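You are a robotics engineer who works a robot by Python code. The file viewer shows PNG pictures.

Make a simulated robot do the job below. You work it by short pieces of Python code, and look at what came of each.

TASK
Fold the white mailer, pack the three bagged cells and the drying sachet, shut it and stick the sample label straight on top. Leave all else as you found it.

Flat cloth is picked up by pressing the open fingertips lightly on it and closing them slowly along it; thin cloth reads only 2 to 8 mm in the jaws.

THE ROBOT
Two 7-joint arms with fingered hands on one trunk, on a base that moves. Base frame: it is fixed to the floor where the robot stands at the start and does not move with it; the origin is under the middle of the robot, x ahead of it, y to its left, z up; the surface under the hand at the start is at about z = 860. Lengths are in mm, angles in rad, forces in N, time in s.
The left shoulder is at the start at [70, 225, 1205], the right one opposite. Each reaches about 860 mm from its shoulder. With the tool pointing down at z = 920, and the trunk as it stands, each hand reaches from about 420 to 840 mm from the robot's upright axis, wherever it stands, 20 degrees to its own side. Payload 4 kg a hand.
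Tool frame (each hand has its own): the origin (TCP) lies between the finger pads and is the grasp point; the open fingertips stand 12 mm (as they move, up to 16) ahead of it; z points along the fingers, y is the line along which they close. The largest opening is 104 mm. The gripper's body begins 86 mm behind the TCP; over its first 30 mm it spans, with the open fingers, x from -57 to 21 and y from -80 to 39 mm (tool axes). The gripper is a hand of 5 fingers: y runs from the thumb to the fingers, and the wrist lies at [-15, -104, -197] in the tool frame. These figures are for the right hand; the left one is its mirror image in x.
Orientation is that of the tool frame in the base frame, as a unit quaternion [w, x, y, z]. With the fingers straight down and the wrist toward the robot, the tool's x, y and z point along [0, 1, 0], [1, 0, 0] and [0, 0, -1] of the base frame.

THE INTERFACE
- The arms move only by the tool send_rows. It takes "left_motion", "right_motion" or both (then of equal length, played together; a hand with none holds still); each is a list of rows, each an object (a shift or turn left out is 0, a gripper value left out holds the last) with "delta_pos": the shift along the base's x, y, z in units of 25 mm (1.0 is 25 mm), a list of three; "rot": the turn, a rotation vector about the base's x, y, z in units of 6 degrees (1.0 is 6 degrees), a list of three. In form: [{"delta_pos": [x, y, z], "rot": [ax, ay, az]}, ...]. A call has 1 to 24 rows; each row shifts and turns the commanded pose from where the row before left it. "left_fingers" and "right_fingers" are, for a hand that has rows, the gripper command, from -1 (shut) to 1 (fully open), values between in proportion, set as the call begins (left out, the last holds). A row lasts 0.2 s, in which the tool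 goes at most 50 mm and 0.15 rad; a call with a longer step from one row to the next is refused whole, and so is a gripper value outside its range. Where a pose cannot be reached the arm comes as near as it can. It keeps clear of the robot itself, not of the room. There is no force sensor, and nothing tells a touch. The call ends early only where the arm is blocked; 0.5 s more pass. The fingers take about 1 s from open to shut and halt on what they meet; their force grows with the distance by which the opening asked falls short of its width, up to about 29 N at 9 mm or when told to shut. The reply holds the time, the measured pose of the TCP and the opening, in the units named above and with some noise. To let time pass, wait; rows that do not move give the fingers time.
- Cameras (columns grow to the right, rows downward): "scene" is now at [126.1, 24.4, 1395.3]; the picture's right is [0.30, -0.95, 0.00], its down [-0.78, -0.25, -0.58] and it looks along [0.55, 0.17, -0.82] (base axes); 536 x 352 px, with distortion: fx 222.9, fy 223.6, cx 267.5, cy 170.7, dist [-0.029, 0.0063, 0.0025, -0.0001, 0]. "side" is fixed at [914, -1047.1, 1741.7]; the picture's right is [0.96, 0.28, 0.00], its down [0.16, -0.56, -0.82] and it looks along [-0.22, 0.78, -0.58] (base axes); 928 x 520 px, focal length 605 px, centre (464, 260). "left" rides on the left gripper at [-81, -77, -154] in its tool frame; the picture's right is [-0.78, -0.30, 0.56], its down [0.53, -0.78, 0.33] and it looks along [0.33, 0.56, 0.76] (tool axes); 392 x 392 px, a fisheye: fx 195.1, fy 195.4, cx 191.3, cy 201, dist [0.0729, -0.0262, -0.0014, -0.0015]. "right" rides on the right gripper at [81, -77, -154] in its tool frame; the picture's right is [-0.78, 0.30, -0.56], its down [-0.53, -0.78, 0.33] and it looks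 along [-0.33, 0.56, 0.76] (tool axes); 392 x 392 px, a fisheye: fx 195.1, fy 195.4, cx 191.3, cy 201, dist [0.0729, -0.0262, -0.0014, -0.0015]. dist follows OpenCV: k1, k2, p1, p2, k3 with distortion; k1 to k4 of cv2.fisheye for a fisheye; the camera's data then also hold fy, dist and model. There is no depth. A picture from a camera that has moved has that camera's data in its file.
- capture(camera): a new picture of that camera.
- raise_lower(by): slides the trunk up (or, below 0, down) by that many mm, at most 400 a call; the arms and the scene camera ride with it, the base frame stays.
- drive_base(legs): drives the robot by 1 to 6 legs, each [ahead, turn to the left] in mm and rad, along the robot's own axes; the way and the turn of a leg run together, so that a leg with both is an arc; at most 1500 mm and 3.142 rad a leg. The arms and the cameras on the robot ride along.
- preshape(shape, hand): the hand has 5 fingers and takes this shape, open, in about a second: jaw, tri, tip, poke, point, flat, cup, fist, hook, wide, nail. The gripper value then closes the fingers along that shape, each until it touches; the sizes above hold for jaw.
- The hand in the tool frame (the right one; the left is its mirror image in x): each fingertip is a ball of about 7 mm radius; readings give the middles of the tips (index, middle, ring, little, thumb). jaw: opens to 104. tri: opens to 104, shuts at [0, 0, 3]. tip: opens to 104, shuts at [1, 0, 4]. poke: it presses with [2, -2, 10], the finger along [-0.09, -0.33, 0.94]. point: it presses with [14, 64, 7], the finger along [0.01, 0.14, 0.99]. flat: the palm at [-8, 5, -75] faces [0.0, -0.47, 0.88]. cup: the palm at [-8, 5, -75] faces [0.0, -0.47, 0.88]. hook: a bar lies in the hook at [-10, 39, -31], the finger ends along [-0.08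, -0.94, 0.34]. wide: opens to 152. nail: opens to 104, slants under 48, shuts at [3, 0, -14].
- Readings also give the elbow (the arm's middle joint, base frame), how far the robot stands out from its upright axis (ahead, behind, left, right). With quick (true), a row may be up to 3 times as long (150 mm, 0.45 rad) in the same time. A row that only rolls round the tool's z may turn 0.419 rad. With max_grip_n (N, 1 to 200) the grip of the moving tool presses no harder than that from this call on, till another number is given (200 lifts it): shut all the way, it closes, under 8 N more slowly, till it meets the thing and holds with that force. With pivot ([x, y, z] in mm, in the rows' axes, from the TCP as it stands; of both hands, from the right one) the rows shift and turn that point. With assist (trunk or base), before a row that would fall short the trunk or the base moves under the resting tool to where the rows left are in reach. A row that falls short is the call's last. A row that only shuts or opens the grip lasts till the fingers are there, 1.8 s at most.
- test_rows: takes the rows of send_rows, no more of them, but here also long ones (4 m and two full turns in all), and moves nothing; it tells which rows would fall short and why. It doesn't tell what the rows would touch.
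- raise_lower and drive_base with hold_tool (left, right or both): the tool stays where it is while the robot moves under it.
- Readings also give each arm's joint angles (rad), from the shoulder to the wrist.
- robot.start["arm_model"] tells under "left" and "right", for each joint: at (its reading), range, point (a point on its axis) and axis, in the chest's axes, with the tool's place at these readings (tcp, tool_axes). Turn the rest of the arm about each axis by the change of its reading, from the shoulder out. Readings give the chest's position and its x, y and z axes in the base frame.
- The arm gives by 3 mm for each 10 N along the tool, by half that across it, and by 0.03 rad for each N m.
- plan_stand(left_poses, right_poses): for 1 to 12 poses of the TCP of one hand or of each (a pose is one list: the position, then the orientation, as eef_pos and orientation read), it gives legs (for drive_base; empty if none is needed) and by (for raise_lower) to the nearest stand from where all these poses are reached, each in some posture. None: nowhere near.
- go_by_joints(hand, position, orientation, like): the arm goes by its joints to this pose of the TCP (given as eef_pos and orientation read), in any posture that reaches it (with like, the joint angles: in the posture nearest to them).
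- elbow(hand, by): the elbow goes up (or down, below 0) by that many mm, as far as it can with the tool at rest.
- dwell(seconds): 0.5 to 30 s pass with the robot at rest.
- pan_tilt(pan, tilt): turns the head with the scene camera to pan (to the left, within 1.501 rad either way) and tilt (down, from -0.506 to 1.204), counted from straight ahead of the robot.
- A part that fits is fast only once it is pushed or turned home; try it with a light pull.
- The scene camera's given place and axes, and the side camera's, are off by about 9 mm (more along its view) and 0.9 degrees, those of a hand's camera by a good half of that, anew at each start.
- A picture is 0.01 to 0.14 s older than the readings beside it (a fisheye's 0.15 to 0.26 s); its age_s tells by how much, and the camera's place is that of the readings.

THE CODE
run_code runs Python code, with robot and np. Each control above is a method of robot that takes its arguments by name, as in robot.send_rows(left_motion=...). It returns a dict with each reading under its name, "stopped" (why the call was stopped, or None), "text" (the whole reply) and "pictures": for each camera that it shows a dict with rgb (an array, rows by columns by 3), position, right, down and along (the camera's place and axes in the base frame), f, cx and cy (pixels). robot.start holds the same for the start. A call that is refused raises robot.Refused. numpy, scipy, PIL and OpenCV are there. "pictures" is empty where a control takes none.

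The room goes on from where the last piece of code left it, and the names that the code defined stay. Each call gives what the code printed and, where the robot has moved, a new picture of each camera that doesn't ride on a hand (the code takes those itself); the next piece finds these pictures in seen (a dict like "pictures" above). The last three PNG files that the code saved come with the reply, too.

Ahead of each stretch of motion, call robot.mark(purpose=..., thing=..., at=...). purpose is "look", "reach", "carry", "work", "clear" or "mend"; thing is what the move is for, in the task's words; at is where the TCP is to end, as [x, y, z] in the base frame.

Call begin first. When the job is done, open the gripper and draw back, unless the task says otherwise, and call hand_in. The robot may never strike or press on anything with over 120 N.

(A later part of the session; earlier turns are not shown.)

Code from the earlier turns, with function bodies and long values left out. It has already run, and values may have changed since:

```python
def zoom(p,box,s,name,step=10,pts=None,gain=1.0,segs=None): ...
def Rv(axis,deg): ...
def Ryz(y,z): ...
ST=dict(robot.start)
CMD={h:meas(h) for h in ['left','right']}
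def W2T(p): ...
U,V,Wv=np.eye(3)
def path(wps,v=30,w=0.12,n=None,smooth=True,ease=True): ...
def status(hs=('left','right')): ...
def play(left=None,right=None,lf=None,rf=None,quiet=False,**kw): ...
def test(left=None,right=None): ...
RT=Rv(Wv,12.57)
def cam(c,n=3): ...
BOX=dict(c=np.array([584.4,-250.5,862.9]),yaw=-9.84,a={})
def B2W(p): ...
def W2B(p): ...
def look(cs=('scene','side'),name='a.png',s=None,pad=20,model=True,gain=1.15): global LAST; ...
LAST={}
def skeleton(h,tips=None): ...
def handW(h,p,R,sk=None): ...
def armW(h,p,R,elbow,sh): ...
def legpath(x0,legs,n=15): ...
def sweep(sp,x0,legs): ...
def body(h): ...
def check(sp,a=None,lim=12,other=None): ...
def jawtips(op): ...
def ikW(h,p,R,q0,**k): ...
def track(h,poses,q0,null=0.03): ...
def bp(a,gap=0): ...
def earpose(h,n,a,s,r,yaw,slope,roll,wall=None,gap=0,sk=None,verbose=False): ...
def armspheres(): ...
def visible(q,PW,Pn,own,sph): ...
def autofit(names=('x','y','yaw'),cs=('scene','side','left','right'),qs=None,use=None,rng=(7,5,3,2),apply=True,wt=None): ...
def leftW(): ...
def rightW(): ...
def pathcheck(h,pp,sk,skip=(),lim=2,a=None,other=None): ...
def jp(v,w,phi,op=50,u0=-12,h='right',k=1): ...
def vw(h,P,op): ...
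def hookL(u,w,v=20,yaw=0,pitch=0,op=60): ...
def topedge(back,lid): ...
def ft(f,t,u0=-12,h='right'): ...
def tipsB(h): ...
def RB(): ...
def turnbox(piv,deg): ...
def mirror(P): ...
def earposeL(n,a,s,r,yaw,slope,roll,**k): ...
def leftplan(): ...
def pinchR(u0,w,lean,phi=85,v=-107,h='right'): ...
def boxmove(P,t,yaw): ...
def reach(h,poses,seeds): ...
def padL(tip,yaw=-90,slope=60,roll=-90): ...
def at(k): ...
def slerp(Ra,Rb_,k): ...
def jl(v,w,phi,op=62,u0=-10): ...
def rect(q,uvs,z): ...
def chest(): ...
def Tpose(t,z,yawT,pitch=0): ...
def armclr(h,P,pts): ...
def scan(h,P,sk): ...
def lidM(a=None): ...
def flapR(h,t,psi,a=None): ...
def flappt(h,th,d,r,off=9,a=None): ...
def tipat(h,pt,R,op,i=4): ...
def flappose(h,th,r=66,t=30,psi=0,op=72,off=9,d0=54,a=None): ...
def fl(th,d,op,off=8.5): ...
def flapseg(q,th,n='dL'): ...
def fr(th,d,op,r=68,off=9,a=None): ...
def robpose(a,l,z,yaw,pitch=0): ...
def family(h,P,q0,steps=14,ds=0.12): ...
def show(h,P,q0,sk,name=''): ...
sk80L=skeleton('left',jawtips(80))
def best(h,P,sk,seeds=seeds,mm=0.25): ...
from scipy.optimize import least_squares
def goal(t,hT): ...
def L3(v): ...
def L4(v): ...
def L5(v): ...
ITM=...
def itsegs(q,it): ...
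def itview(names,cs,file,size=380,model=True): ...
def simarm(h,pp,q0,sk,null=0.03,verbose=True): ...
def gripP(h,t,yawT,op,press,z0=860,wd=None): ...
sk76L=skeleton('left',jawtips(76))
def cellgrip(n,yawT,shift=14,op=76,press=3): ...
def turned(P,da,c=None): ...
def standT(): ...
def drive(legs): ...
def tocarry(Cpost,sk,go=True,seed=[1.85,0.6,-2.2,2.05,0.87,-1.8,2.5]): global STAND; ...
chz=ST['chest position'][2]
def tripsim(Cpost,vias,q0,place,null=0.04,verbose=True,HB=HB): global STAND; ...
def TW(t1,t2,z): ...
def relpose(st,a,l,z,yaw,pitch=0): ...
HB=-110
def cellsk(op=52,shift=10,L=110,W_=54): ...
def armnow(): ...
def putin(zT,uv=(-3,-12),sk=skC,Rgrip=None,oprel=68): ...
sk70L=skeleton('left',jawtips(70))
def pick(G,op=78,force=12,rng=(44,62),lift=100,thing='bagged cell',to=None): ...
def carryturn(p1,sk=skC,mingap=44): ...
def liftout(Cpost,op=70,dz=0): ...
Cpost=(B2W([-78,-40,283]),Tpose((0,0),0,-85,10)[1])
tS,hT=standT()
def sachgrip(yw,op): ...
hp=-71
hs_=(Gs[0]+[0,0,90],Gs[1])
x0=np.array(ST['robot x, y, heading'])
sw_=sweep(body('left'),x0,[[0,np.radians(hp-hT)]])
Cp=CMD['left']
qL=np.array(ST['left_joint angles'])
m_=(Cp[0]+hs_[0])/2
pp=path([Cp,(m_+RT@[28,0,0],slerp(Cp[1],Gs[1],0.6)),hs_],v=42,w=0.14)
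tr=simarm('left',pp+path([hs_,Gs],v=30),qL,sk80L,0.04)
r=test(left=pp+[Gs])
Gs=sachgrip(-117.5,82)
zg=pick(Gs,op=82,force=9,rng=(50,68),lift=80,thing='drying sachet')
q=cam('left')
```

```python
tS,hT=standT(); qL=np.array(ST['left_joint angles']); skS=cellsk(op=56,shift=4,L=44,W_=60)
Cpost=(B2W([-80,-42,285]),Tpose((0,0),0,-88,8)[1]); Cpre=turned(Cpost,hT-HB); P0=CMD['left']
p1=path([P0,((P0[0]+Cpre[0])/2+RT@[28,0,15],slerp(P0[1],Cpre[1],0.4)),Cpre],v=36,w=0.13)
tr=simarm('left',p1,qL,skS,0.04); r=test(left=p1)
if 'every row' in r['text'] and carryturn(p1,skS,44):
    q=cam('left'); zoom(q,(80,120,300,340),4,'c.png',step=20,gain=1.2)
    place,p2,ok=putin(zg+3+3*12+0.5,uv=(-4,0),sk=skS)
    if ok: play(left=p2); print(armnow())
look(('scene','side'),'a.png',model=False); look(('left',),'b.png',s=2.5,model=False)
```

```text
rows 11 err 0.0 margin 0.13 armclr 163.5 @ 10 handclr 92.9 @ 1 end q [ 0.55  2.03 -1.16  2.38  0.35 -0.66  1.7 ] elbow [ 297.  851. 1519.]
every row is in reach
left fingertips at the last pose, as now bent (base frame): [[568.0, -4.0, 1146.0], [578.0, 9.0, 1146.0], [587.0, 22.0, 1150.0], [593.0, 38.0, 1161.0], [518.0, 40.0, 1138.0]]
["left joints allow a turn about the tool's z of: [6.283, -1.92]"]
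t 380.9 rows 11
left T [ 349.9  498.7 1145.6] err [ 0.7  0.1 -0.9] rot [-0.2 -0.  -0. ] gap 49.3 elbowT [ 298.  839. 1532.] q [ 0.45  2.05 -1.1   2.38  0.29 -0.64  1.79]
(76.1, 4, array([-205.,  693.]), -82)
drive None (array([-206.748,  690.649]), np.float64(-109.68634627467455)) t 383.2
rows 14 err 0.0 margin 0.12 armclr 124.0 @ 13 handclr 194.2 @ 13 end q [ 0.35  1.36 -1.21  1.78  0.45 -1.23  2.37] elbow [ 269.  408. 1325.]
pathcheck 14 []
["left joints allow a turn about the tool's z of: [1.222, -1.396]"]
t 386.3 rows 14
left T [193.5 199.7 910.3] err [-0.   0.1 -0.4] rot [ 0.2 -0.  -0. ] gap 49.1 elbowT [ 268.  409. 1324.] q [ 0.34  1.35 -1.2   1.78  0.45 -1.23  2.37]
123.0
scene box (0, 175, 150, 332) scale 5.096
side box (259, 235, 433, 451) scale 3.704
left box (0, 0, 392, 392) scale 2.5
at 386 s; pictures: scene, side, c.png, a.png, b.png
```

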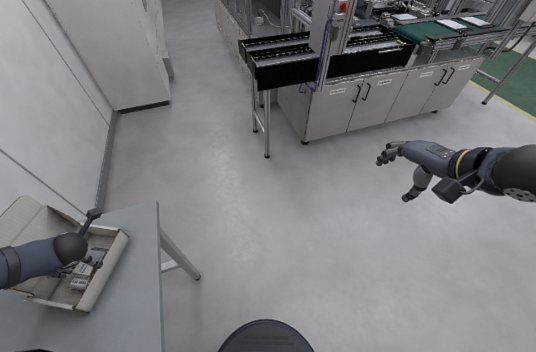

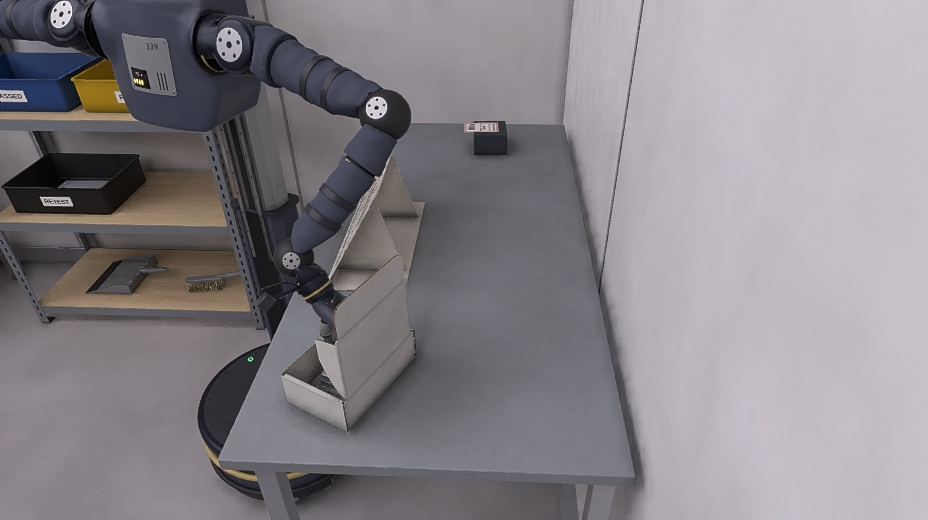

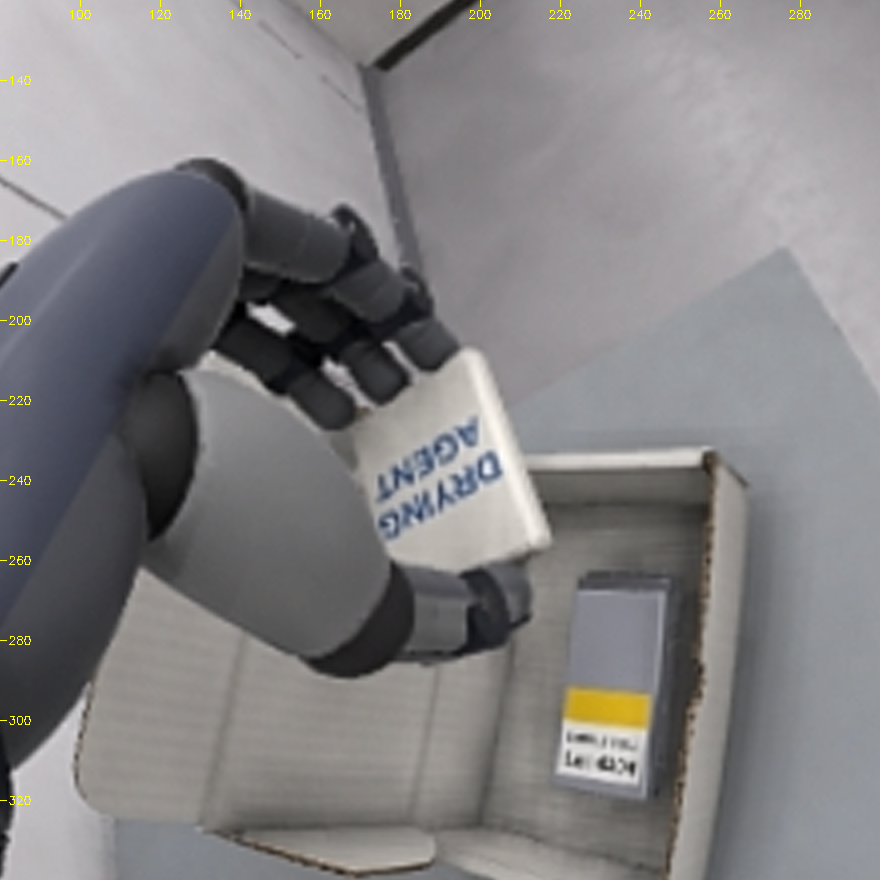

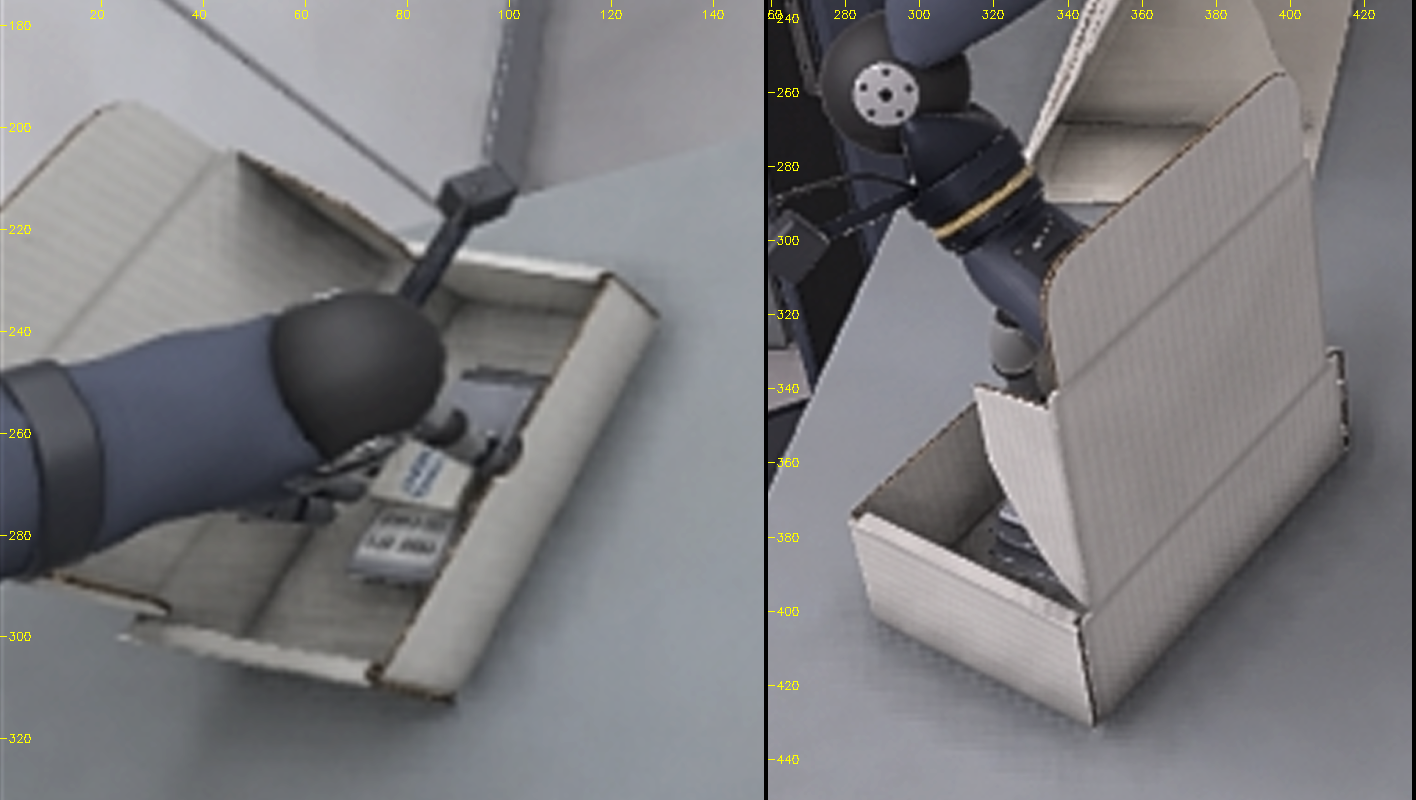

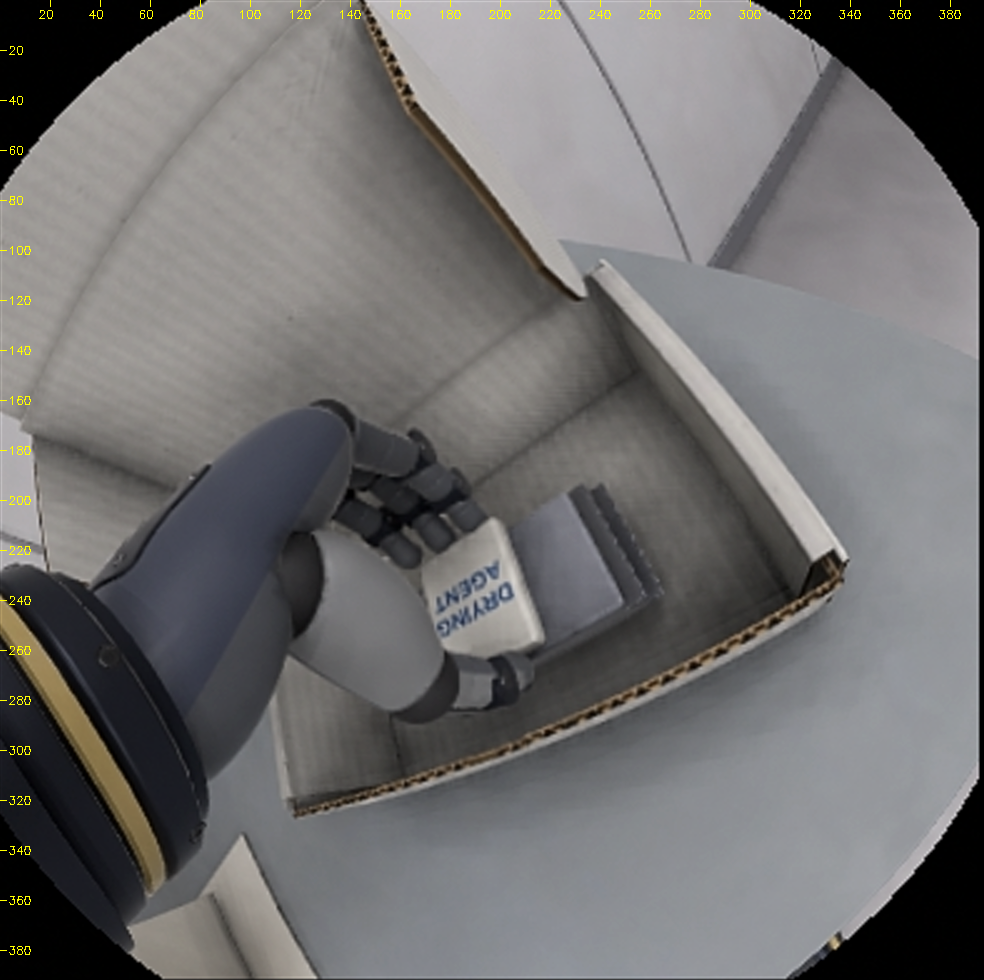

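```python
def RpB(pitch,yaw=0): return RB()@Rv(Wv,yaw+1e-9)@Rv(V,-pitch+1e-9)@Ryz(U,-Wv)
def tuckpt(lam,tht,d,off,v,back=None):
    b=BOX['a']['back'] if back is None else back
    Hh=np.array([71+71.5*np.cos(np.radians(b)),71.5*np.sin(np.radians(b))]); l=np.radians(lam); t=np.radians(lam+tht)
    p=Hh+136.5*np.array([-np.sin(l),np.cos(l)])+d*np.array([-np.sin(t),np.cos(t)])+off*np.array([np.cos(t),np.sin(t)])
    return B2W([p[0],v,p[1]])
def angs(lam,tht,back=None):
    b=BOX['a']['back'] if back is None else back; return {'back':b,'lid':lam+90-b,'tuck':tht}
VT=-40
def pinchT(lam,tht,pitch,d=42,op=3):
    R=RpB(pitch); t=jawtips(op); return tuckpt(lam,tht,d,0,VT)-R@np.array([0,0,t[4][2]+0.5]),R
def pushT(lam,tht,pitch,d,op=60,back=None,off=8.5):
    R=RpB(pitch); t=jawtips(op)*[-1,1,1]; f=(t[0]+t[1])/2; return tuckpt(lam,tht,d,off,VT+2,back)-R@f,R
crease=[(0,0,28),(0,8,40),(-1,20,50),(-3,38,60),(-5,58,68),(-7,78,76),(-8,96,82),(-8,106,88)]
close=[(0,102,78,41),(12,103,66,38),(25,104,54,35),(38,104,44,32),(50,105,37,30),(60,105,33,28.5),(68,104,32,27.5),(75,102,32,26.5)]
sk3L=skeleton('left',jawtips(3)); sk60L=skeleton('left',jawtips(60)); sk104R=skeleton('right',jawtips(104))
def stopR(v=-45,w=52,t=35,psi=0,op=104,gap=0.5):
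    R=flapR('right',t,psi,{'back':90,'lid':0}); b=BOX['a']['back']
    return tipat('right',B2W([71+w/np.tan(np.radians(b))+9+gap,v,w]),R,op)
BS=stopR(); hR=handW('right',*BS,sk104R)
for lam in (-8,0,40,75): print(lam,check(hR,angs(lam,100),lim=8))
for c in crease: print(c,W2B(pinchT(*c)[0]).round(),check(handW('left',*pinchT(*c),sk3L),angs(*c[:2]),lim=6,other=hR))
for c in close: print(c,W2B(pushT(*c)[0]).round(),check(handW('left',*pushT(*c),sk60L),angs(*c[:2]),lim=8,other=hR))
qR=np.array(ST['right_joint angles'])
for st_ in ((-340,400,-26,1400),(-340,400,-26,1260),(-380,420,-26,1260),(-300,370,-26,1260),(-330,430,-35,1260)):
    STAND=st_; print(st_)
    pp=[pinchT(*c) for c in crease]+[pushT(*c) for c in close]; q0=ikW('left',*pp[0],[1.0,0.5,-0.8,1.6,0.5,-1.2,0.6],it=60,null=0.05)[0]
    tr=simarm('left',pp,q0,sk60L,0.04); print('    q6',[round(x[0][5],1) for x in tr[::3]],'q4',[round(x[0][3],1) for x in tr[::3]],'q2',[round(x[0][1],1) for x in tr[::3]])
    tr=simarm('right',path([relpose(st_,440,-280,st_[3]-205,20,10),BS],v=20),qR,sk104R,0.04)
STAND=None
```

```text
-8 ['back:thumb 0.5', 'lid:thumb 6.8']
0 ['back:thumb 0.5', 'lid:thumb 6.8']
40 ['back:thumb 0.5', 'lid:thumb 6.8']
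75 ['back:thumb 0.5', 'lid:thumb 6.8']
(0, 0, 28) [ 73. -40. 253.] ['tuck:lit -5.8']
(0, 8, 40) [ 66. -40. 252.] ['tuck:lit -7.2']
(-1, 20, 50) [ 60. -40. 250.] ['tuck:lit -6.8']
(-3, 38, 60) [ 54. -40. 244.] ['tuck:lit -4.8']
(-5, 58, 68) [ 50. -40. 234.] ['tuck:lit -1.6']
(-7, 78, 76) [ 48. -40. 221.] ['tuck:idx -0.0']
(-8, 96, 82) [ 48. -40. 209.] ['tuck:idx -0.1']
(-8, 106, 88) [ 48. -40. 201.] ['tuck:thumb -0.5']
(0, 102, 78, 41) [ 18. -40. 173.] ['tuck:idx -0.0']
(12, 103, 66, 38) [-13. -40. 166.] ['tuck:mid -0.1']
(25, 104, 54, 35) [-43. -40. 154.] ['tuck:mid -0.2']
(38, 104, 44, 32) [-67. -40. 139.] ['tuck:mid -0.2']
(50, 105, 37, 30) [-84. -40. 119.] ['tuck:mid -0.3']
(60, 105, 33, 28.5) [-94. -40. 100.] ['tuck:mid -0.3']
(68, 104, 32, 27.5) [-99. -40.  83.] ['tuck:mid -0.3']
(75, 102, 32, 26.5) [-102.  -40.   67.] ['front:idx 4.7', 'lid:mid 6.4', 'tuck:mid -0.3']
(-340, 400, -26, 1400)
rows 16 err 0.0 margin 0.49 armclr 113.2 @ 0 handclr 201.7 @ 8 end q [ 0.14  0.27 -1.09  1.68 -0.94 -1.08  1.45] elbow [ -98.  612. 1082.]
    q6 [np.float64(-1.2), np.float64(-1.1), np.float64(-1.3), np.float64(-1.2), np.float64(-1.1), np.float64(-1.1)] q4 [np.float64(1.6), np.float64(1.6), np.float64(1.1), np.float64(1.4), np.float64(1.8), np.float64(1.7)] q2 [np.float64(0.2), np.float64(0.3), np.float64(0.2), np.float64(0.3), np.float64(0.3), np.float64(0.3)]
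rows 26 err 48.9 margin 0.03 armclr 434.3 @ 25 handclr 354.3 @ 25 end q [ 0.78 -0.05 -0.48  0.36  1.75 -0.54 -0.51] elbow [-146.   83. 1178.]
(-340, 400, -26, 1260)
rows 16 err 0.0 margin 0.38 armclr 35.5 @ 1 handclr 201.7 @ 8 end q [ 0.3   0.31 -1.11  2.08 -0.68 -1.4   1.14] elbow [-49. 603. 958.]
    q6 [np.float64(-1.5), np.float64(-1.3), np.float64(-1.2), np.float64(-1.2), np.float64(-1.4), np.float64(-1.4)] q4 [np.float64(1.8), np.float64(1.9), np.float64(1.6), np.float64(1.9), np.float64(2.1), np.float64(2.1)] q2 [np.float64(0.2), np.float64(0.3), np.float64(0.3), np.float64(0.4), np.float64(0.3), np.float64(0.3)]
rows 23 err 0.0 margin 0.15 armclr 452.4 @ 22 handclr 354.3 @ 22 end q [ 0.86  0.22 -0.84  0.88  1.44 -0.53  0.34] elbow [-171.    4. 1059.]
(-380, 420, -26, 1260)
rows 16 err 0.0 margin 0.49 armclr 72.3 @ 2 handclr 201.7 @ 8 end q [ 0.36  0.28 -1.04  1.97 -0.61 -1.32  1.12] elbow [-75. 605. 963.]
    q6 [np.float64(-1.4), np.float64(-1.1), np.float64(-1.1), np.float64(-1.1), np.float64(-1.4), np.float64(-1.3)] q4 [np.float64(1.6), np.float64(1.7), np.float64(1.4), np.float64(1.7), np.float64(2.0), np.float64(2.0)] q2 [np.float64(0.2), np.float64(0.3), np.float64(0.3), np.float64(0.3), np.float64(0.3), np.float64(0.3)]
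rows 24 err 0.0 margin 0.15 armclr 437.1 @ 23 handclr 354.3 @ 23 end q [ 1.03  0.01 -0.66  0.37  1.65 -0.61 -0.12] elbow [-151.   66. 1104.]
(-300, 370, -26, 1260)
rows 16 err 0.0 margin 0.26 armclr -1.4 @ 1 handclr 201.7 @ 8 end q [ 0.21  0.36 -1.18  2.19 -0.78 -1.47  1.16] elbow [-28. 599. 954.]
    q6 [np.float64(-1.6), np.float64(-1.4), np.float64(-1.3), np.float64(-1.3), np.float64(-1.5), np.float64(-1.5)] q4 [np.float64(2.0), np.float64(2.0), np.float64(1.8), np.float64(2.0), np.float64(2.3), np.float64(2.2)] q2 [np.float64(0.3), np.float64(0.4), np.float64(0.4), np.float64(0.4), np.float64(0.4), np.float64(0.4)]
rows 21 err 0.0 margin 0.14 armclr 453.1 @ 20 handclr 354.3 @ 20 end q [ 0.77  0.34 -0.92  1.19  1.19 -0.48  0.7 ] elbow [-171.  -49. 1041.]
(-330, 430, -35, 1260)
rows 16 err 0.0 margin 0.35 armclr 6.4 @ 2 handclr 201.7 @ 8 end q [ 0.26  0.33 -1.07  2.1  -0.74 -1.5   1.18] elbow [-16. 597. 956.]
    q6 [np.float64(-1.6), np.float64(-1.4), np.float64(-1.4), np.float64(-1.4), np.float64(-1.6), np.float64(-1.5)] q4 [np.float64(1.8), np.float64(1.9), np.float64(1.7), np.float64(1.9), np.float64(2.2), np.float64(2.1)] q2 [np.float64(0.3), np.float64(0.4), np.float64(0.4), np.float64(0.4), np.float64(0.3), np.float64(0.3)]
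rows 25 err 0.0 margin 0.14 armclr 436.4 @ 24 handclr 354.3 @ 24 end q [ 0.98 -0.05 -0.75  0.49  1.61 -0.64 -0.05] elbow [-154.   67. 1090.]
at 386 s; pictures: none, as the robot has not moved
```

```python
qL=np.array(ST['left_joint angles']); tS,hT=standT(); here=(tS[0],tS[1],hT)
p0,R0=CMD['left']; ov=(p0+RB()@[-14,-4,0],Rv(RB()@V,-3)@Rv(Wv,-6)@R0); ov[0][2]=1010
Lrel=(455,290,1165,12,22); Ltr=relpose(here,*Lrel); print(W2T(Ltr[0]).round(),W2B(Ltr[0]).round())
pout=path([(p0,R0),(p0+[0,0,45],R0),ov,(B2W([-85,-50,240]),slerp(ov[1],Ltr[1],0.45)),Ltr],v=42,w=0.135)
tr=simarm('left',pout,qL,sk70L,0.04); qT=tr[-1][0]; pathcheck('left',pout,sk76L,lim=8)
for st_ in ((-350,330,-20,1400),(-350,330,-20,1330),(-330,300,-20,1350),(-360,300,-12,1330),(-330,360,-24,1350),(-310,320,-20,1400)):
    STAND=st_; print(st_)
    P0=relpose(st_,Lrel[0],Lrel[1],Lrel[2]+st_[3]-1403,*Lrel[3:]); pre=(pinchT(*crease[0])[0]+RB()@[-8,0,50],pinchT(*crease[0])[1])
    pp=path([P0,pre,pinchT(*crease[0])],v=40)+[pinchT(*c) for c in crease]+[pushT(*c) for c in close]
    tr=simarm('left',pp,qT,sk60L,0.04)
    tr=simarm('right',path([relpose(st_,440,-280,st_[3]-205,20,10),BS],v=20),qR,sk104R,0.04)
STAND=None
```

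```text
[ -87.  165. 1165.] [-240. -155.  303.]
rows 13 err 25.8 margin 0.03 armclr 132.5 @ 0 handclr 197.8 @ 0 end q [ 0.55  1.31 -0.93  2.48  0.13 -1.34  1.47] elbow [ 256.  385. 1327.]
pathcheck 13 []
(-350, 330, -20, 1400)
rows 30 err 0.0 margin 0.03 armclr 123.3 @ 10 handclr 47.3 @ 0 end q [ 0.19  0.43 -1.19  1.77 -0.89 -1.04  1.5 ] elbow [-105.  609. 1099.]
rows 25 err 0.1 margin 0.14 armclr 449.4 @ 24 handclr 354.3 @ 24 end q [ 0.79 -0.02 -0.6   0.33  1.96 -0.43 -0.57] elbow [-125.   27. 1179.]
(-350, 330, -20, 1330)
rows 31 err 7.6 margin 0.03 armclr 88.2 @ 13 handclr 9.9 @ 0 end q [ 0.28  0.48 -1.22  1.99 -0.73 -1.2   1.36] elbow [ -77.  615. 1043.]
rows 23 err 0.0 margin 0.14 armclr 453.1 @ 22 handclr 354.3 @ 22 end q [ 0.78  0.23 -0.96  0.86  1.48 -0.31  0.36] elbow [-160.  -42. 1106.]
(-330, 300, -20, 1350)
rows 29 err 8.2 margin 0.03 armclr 81.8 @ 9 handclr 46.3 @ 0 end q [ 0.18  0.55 -1.22  2.02 -0.82 -1.17  1.43] elbow [ -78.  614. 1065.]
rows 24 err 0.0 margin 0.14 armclr 453.1 @ 23 handclr 354.3 @ 23 end q [ 0.76  0.26 -1.12  0.94  1.31 -0.19  0.65] elbow [-148.  -78. 1122.]
(-360, 300, -12, 1330)
rows 32 err 9.8 margin 0.03 armclr 119.9 @ 23 handclr 9.2 @ 0 end q [ 0.28  0.45 -1.2   1.96 -0.68 -1.05  1.27] elbow [-128.  612. 1040.]
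rows 21 err 0.0 margin 0.15 armclr 453.1 @ 20 handclr 354.3 @ 20 end q [ 0.72  0.39 -0.99  1.04  1.09 -0.24  0.88] elbow [-152.  -88. 1104.]
(-330, 360, -24, 1350)
rows 30 err 5.8 margin 0.03 armclr 69.1 @ 9 handclr 32.7 @ 0 end q [ 0.25  0.43 -1.25  1.93 -0.81 -1.26  1.42] elbow [ -52.  614. 1053.]
rows 24 err 0.0 margin 0.14 armclr 452.8 @ 23 handclr 354.3 @ 23 end q [ 0.76  0.14 -0.85  0.72  1.68 -0.39  0.  ] elbow [-156.    0. 1120.]
(-310, 320, -20, 1400)
rows 29 err 4.9 margin 0.03 armclr 90.1 @ 9 handclr 64.7 @ 0 end q [ 0.14  0.45 -1.25  1.83 -0.95 -1.12  1.53] elbow [ -79.  610. 1099.]
rows 24 err 0.2 margin 0.14 armclr 453.1 @ 23 handclr 354.3 @ 23 end q [ 0.65  0.2  -0.92  0.79  1.83 -0.25 -0.09] elbow [-145.  -34. 1147.]
at 386 s; pictures: none, as the robot has not moved
```

```python
S2=(-325,315,-20)
Lrel=(505,70,1135,-6,28); Ltr=relpose(here,*Lrel); print(W2B(relpose(S2,*Lrel)[0]).round())
p0,R0=CMD['left']; p0=p0-[0,0,1.5]
pout=[(p0,R0)]*2+path([(p0,R0),(p0+[0,0,45],R0),ov,(B2W([-110,-55,215]),slerp(ov[1],Ltr[1],0.35)),Ltr],v=46,w=0.14)
tr=simarm('left',pout,qL,sk70L,0.04); ok=pathcheck('left',pout,sk76L,lim=8); r=test(left=pout)
print(min(check(handW('left',*P,sk76L),lim=-99,other=body('right')) or ['none'] for P in pout))
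if ok and 'every row' in r['text']:
    play(left=[(p0,R0)],quiet=False)
    robot.mark(purpose='clear',thing='white mailer',at=[float(x) for x in Ltr[0]])
    play(left=pout,lf=2*74/104-1); print(armnow())
look(('scene','side'),'a.png',model=False)
```

```text
[-26.  -1. 273.]
rows 20 err 10.7 margin 0.03 armclr 116.2 @ 15 handclr 193.9 @ 0 end q [ 0.7   0.62 -1.2   2.24 -0.17 -1.43  1.23] elbow [  84.  316. 1196.]
pathcheck 20 []
every row is in reach
left fingertips at the last pose, as now bent (base frame): [[-43.0, -450.0, 1145.0], [-26.0, -455.0, 1145.0], [-10.0, -456.0, 1148.0], [7.0, -452.0, 1158.0], [-23.0, -394.0, 1115.0]]
['none']
["left joints allow a turn about the tool's z of: [1.222, -1.396]"]
t 386.7 rows 1
left T [193.6 200.1 909.3] err [0.1 0.5 0.1] rot [ 0.1 -0.1  0. ] gap 49.1 elbowT [ 267.  408. 1325.] q [ 0.34  1.35 -1.2   1.78  0.45 -1.23  2.37]
["left joints allow a turn about the tool's z of: [5.411, -1.222]"]
t 392.0 rows 20
left T [-312.2  189.5 1136.2] err [-1.3 -2.1  1.2] rot [ 0.1 -0.3  0.3] gap 74.1 elbowT [  82.  299. 1212.] q [ 0.78  0.64 -1.28  2.23 -0.14 -1.45  1.29]
183.7
scene box (0, 174, 150, 332) scale 5.063
side box (259, 235, 433, 451) scale 3.704
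at 392 s; pictures: scene, side, a.png
```

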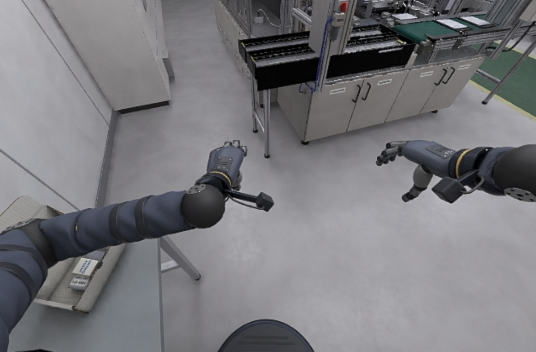

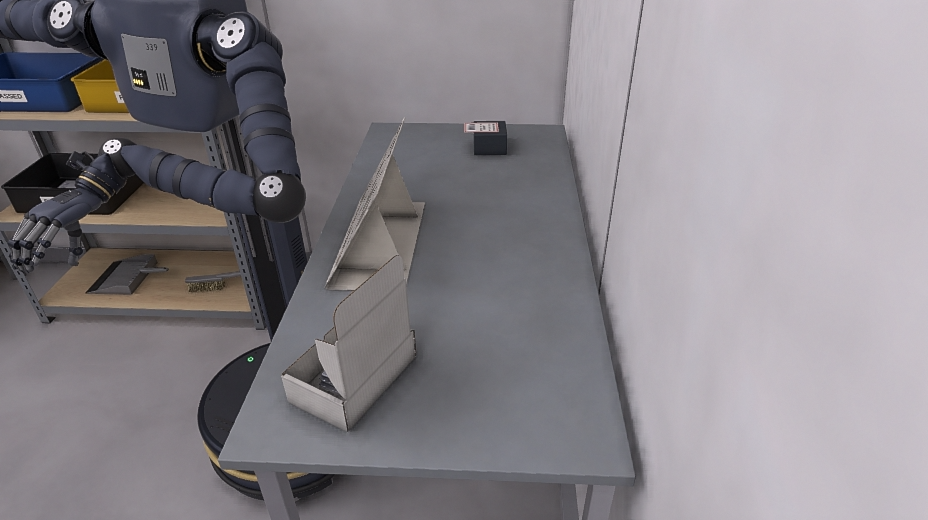

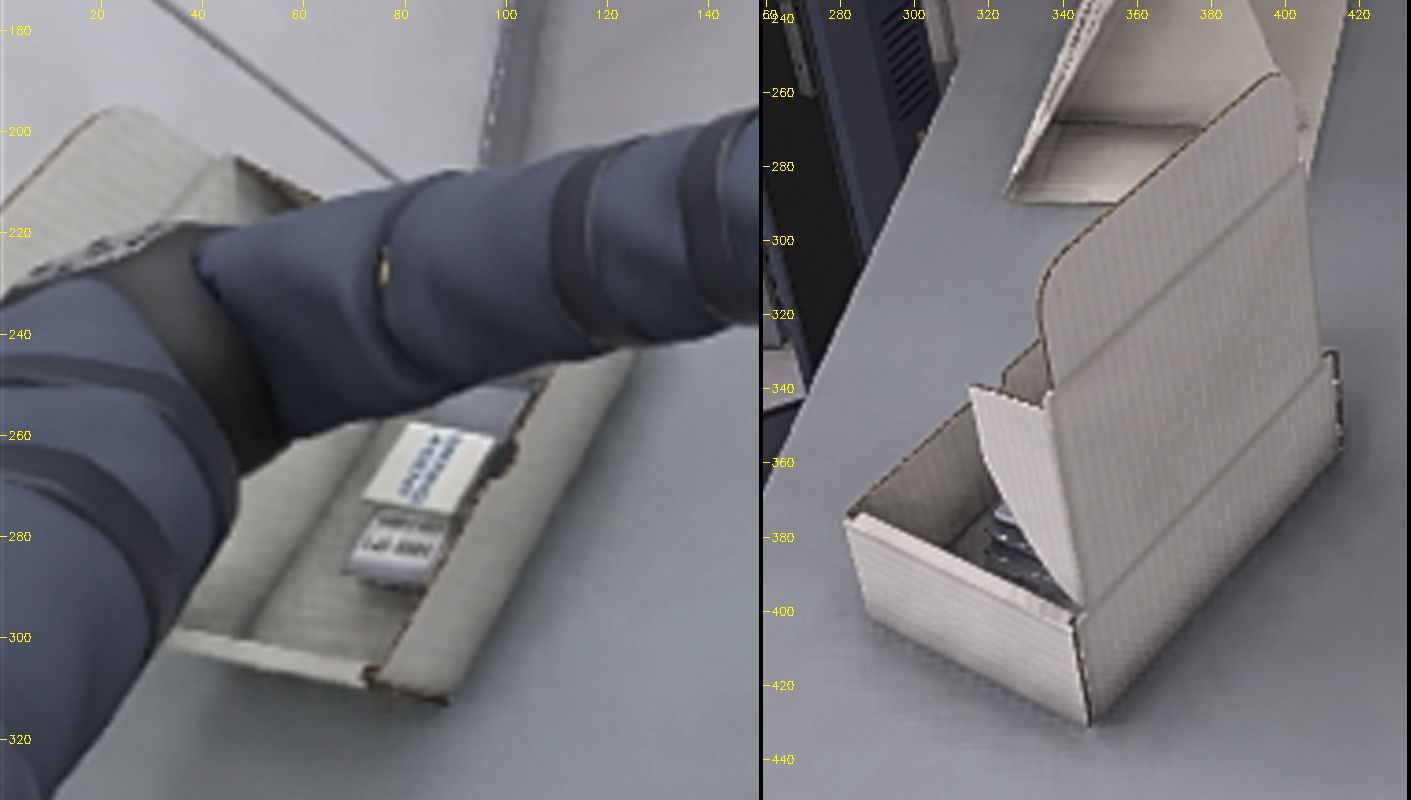

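```python
def boxsweep(sp,x0,legs,lim=40):
    out=[]
    for x in legpath(x0,legs,n=12):
        q=sp.copy(); q[:,:3]=(sp[:,:3]-[x0[0],x0[1],0])@Rv(Wv,np.degrees(x[2]-x0[2])+1e-9).T+[x[0],x[1],0]; out+=[s for s in check(q,lim=lim) if not s.startswith('STAND')]
    return sorted(out,key=lambda s:float(s.split()[-1]))[:3]
x0=np.array(ST['robot x, y, heading'],float); g=goal(S2[:2],S2[2])
def L2(v): return [[v[0],v[1]],[v[2],g[2]-x0[2]-v[1]]]
s=least_squares(lambda v:np.r_[(legpath(x0,L2(v))[-1]-g)[:2],(v[2]-70)*0.001],[330,-0.1,70]); legs=L2(s.x); print(np.round(legs,3))
res=[(sweep(body(h),x0,legs),boxsweep(body(h),x0,legs)) for h in ('left','right')]; print(res)
if min(a[0] for a,b in res)>50 and all(float(b[0].split()[-1])>25 for a,b in res if b):
    robot.mark(purpose='reach',thing='lid of the white mailer',at=[float(x) for x in pinchT(*crease[0])[0]])
    drive(legs); status()
    _=autofit(names=('x','y','yaw'),rng=(7,5,3,2)); _=autofit(names=('x','y','yaw','back','lid','dL','dR','front','tuck'),rng=(5,3,2))
    look(('scene','side'),'a.png'); look(('left','right'),'b.png',s=2)
```

```text
[[347.877  -0.145]
 [ 70.      1.71 ]]
[((70.6, 9, array([-337.,  322.]), -40), []), ((598.8, 0, array([-325.,  315.]), -20), [])]
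drive None (array([-326.881,  317.756]), np.float64(-20.820592249883852)) t 398.5
left T [ 175.3  202.4 1135.9] err [0. 0. 0.] rot [0. 0. 0.] gap 74.1 elbowT [  69.  602. 1213.] q [ 0.78  0.64 -1.27  2.23 -0.14 -1.44  1.29]
right T [ -16.4 -104.2 1196.8] err [0. 0. 0.] rot [0. 0. 0.] gap 77.9 elbowT [-441. -234. 1405.] q [ 0.7   1.58 -0.83  2.39  0.98 -0.78  0.7 ]
n {'scene': 60, 'side': 99, 'left': 122, 'right': 153} med 0.46 T [196.9 198.4 861.5] yawT -26.36 {}
n {'scene': 59, 'side': 99, 'left': 119, 'right': 152} med 0.29 T [198.3 197.6 861.5] yawT -26.53 {'back': (88.0, 1.1), 'lid': (2.7, 1.9), 'dL': (90.5, 1.7), 'dR': (99.2, 0.5), 'front': (86.6, 0.5), 'tuck': (-1.0, 1.8)}
scene box (187, 122, 298, 253) scale 6.107
side box (260, 234, 434, 451) scale 3.687
left box (0, 0, 392, 392) scale 2
right box (0, 0, 392, 392) scale 2
at 398 s; pictures: scene, side, a.png, b.png
```

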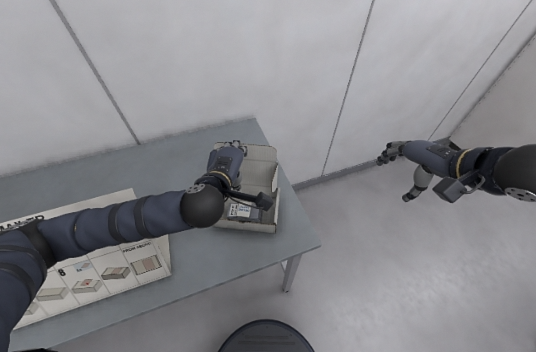

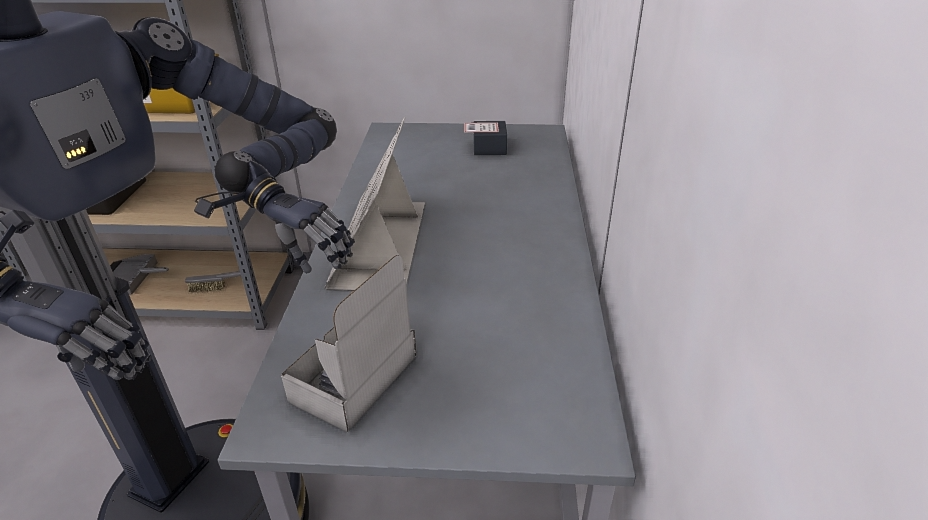

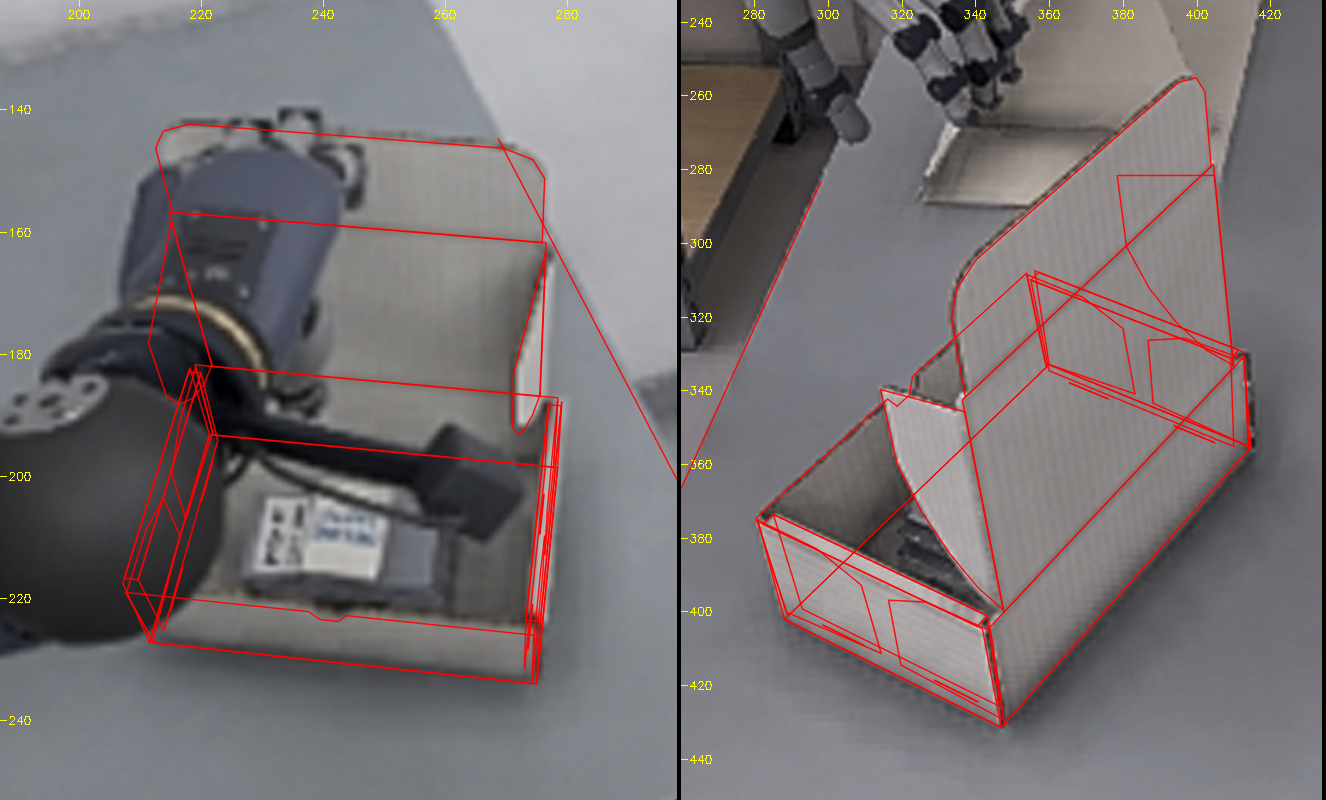

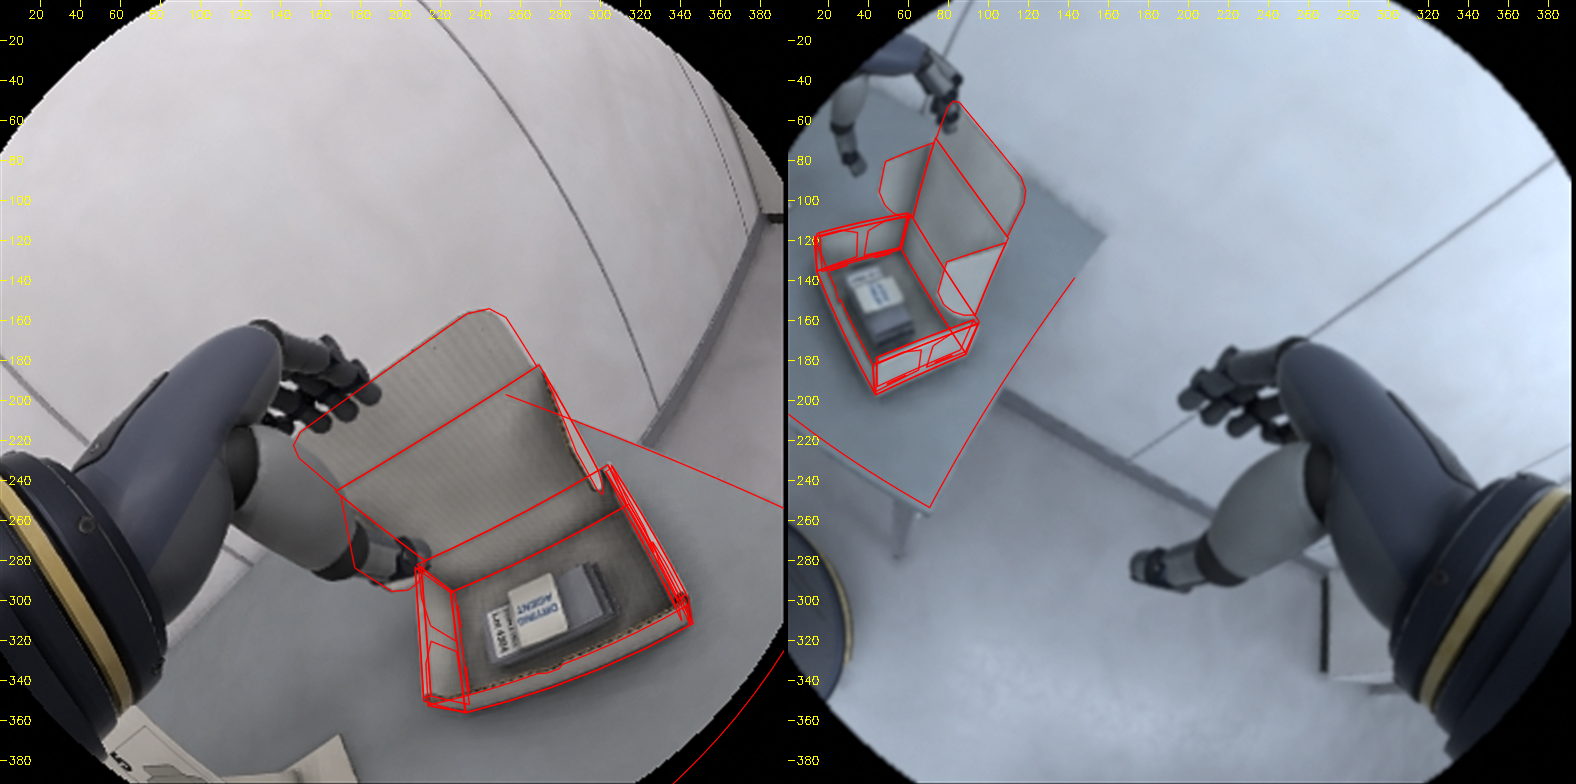

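```python
BOX['a'].update(back=87.5,lid=3,tuck=-1,dL=90,dR=99,front=87)
BS=stopR(gap=2.5); P1=pinchT(0.5,-1,28); sk50L=skeleton('left',jawtips(50))
PR0=CMD['right']; PL0=CMD['left']
wR=[PR0,(BS[0]+RB()@[-25,-175,130],slerp(PR0[1],BS[1],0.55)),(BS[0]+RB()@[14,-85,45],slerp(PR0[1],BS[1],0.95)),(BS[0]+RB()@[10,-20,6],BS[1]),BS]
ppR=path(wR,v=40,w=0.135); n=len(ppR)
wL=[PL0,(P1[0]+RB()@[-50,12,42],slerp(PL0[1],P1[1],0.7)),(P1[0]+RB()@[-10,0,36],P1[1]),P1]
ppL=path(wL,n=n)
okR=pathcheck('right',ppR[:-1],sk104R,lim=4); okL=pathcheck('left',ppL,sk50L,lim=5,other=handW('right',*BS,sk104R)); r=test(left=ppL,right=ppR)
simarm('left',ppL+[pinchT(*c) for c in crease]+[pushT(*c) for c in close],np.array(ST['left_joint angles']),sk50L,0.04); simarm('right',ppR,np.array(ST['right_joint angles']),sk104R,0.04)
print(check(handW('right',*BS,sk104R),lim=15))
```

```text
pathcheck 13 []
pathcheck 14 []
every row is in reach
left fingertips at the last pose, as now bent (base frame): [[563.0, -379.0, 1132.0], [567.0, -363.0, 1132.0], [569.0, -346.0, 1135.0], [568.0, -330.0, 1148.0], [487.0, -355.0, 1091.0]]
right fingertips at the last pose, as now bent (base frame): [[641.0, -391.0, 917.0], [638.0, -401.0, 903.0], [636.0, -414.0, 892.0], [630.0, -432.0, 888.0], [549.0, -373.0, 913.0]]
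rows 30 err 0.0 margin 0.29 armclr 103.9 @ 9 handclr 200.0 @ 22 end q [ 0.17  0.48 -1.25  1.82 -0.93 -1.1   1.57] elbow [ -79.  610. 1109.]
rows 14 err 0.0 margin 0.19 armclr 453.2 @ 13 handclr 355.7 @ 13 end q [ 0.66  0.05 -0.69  0.6   1.77 -0.35 -0.28] elbow [-140.   -0. 1154.]
['back:thumb 2.5', 'lid:thumb 8.7', 'tuck:cam 13.5', 'dR:thumb 14.5']
at 398 s; pictures: scene, side
```

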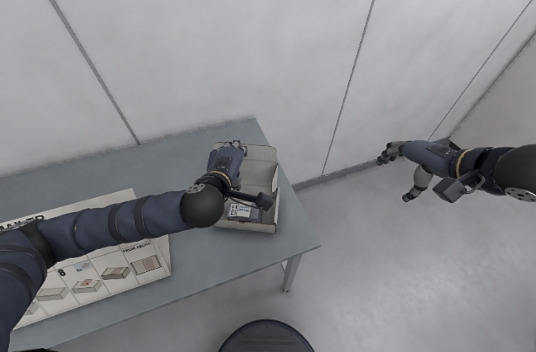

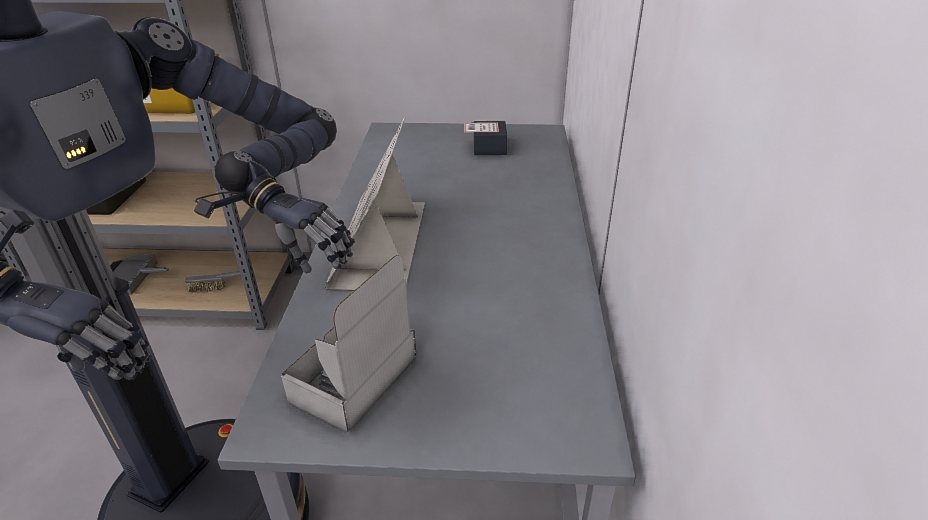

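```python
VT=-46; BS=stopR(v=-54,t=30,gap=2.5); P1=pinchT(0.5,-1,28)
wR=[PR0,(BS[0]+RB()@[-25,-170,130],slerp(PR0[1],BS[1],0.55)),(BS[0]+RB()@[14,-80,45],slerp(PR0[1],BS[1],0.95)),(BS[0]+RB()@[10,-20,6],BS[1]),BS]
ppR=path(wR,v=40,w=0.135); n=len(ppR)
ppL=path([PL0,(P1[0]+RB()@[-50,12,42],slerp(PL0[1],P1[1],0.7)),(P1[0]+RB()@[-10,0,36],P1[1]),P1],n=n)
hR=handW('right',*BS,sk104R); print(check(hR,lim=25))
okR=pathcheck('right',ppR[:-1],sk104R,lim=4); okL=pathcheck('left',ppL,sk50L,lim=5,other=hR); r=test(left=ppL,right=ppR)
tr=track('right',ppR,np.array(ST['right_joint angles']),0.04); ch,Rb=chest(); aR=np.vstack([hR,armW('right',*BS,tr[-1][3][3],ch+Rb@[70,-225,0])])
print([[s for s in check(handW('left',*P,sk60L),other=aR) if s.startswith('OTHER')] for P in [pinchT(*c) for c in crease]+[pushT(*c) for c in close]])
if okR and okL and 'every row' in r['text']:
    play(left=ppL,right=ppR,lf=2*50/104-1,rf=1)
    _=autofit(names=('x','y','yaw','back','lid','tuck'),rng=(5,3,2))
    look(('scene','side'),'a.png'); look(('left','right'),'b.png',s=2); print(tipsB('right')[4],tipsB('left'))
```

```text
['back:thumb 2.5', 'lid:thumb 9.3', 'eBR:thumb 19.6', 'dR:thumb 15.0', 'oR:thumb 21.7', 'sR:thumb 23.3', 'iR:thumb 23.3', 'TABLE:lit 19.8']
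pathcheck 13 []
pathcheck 14 []
every row is in reach
left fingertips at the last pose, as now bent (base frame): [[562.0, -386.0, 1132.0], [566.0, -369.0, 1132.0], [568.0, -352.0, 1135.0], [567.0, -336.0, 1148.0], [486.0, -361.0, 1091.0]]
right fingertips at the last pose, as now bent (base frame): [[638.0, -401.0, 918.0], [636.0, -409.0, 903.0], [634.0, -421.0, 890.0], [629.0, -439.0, 885.0], [547.0, -382.0, 913.0]]
[[], [], [], [], [], [], [], [], [], [], [], [], [], [], [], []]
["left joints allow a turn about the tool's z of: [1.222, -1.571]", "right joints allow a turn about the tool's z of: [0.0, 0.0]"]
t 402.0 rows 14
left T [ 240.1  125.1 1114.4] err [-1.7  0.5 -0.4] rot [-0.2 -0.1  0. ] gap 49.3 elbowT [  83.  530. 1205.] q [ 0.85  0.42 -1.25  1.84 -0.12 -1.27  1.26]
right T [302.4  83.2 914.9] err [-0.1 -0.1  0.4] rot [-0.1 -0.2 -0.1] gap 96.3 elbowT [-139.    7. 1154.] q [ 0.65  0.02 -0.51  0.5   1.92 -0.46 -0.55]
n {'scene': 89, 'side': 53, 'left': 89, 'right': 17} med 0.26 T [200.3 196.8 861.5] yawT -26.16 {'back': (89.8, 1.1), 'lid': (0.4, 1.9), 'tuck': (0.3, 2.0)}
scene box (187, 122, 298, 253) scale 6.107
side box (261, 234, 435, 451) scale 3.687
left box (0, 0, 392, 392) scale 2
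right box (0, 0, 392, 392) scale 2
[ 82.8 -55.4  51.6] [[ 97.5 -53.4 264.7]
 [ 97.2 -36.  264.5]
 [ 96.9 -19.5 268.5]
 [ 92.7  -4.5 280.2]
 [ 40.2 -47.  234.4]]
at 408 s; pictures: scene, side, a.png, b.png
```

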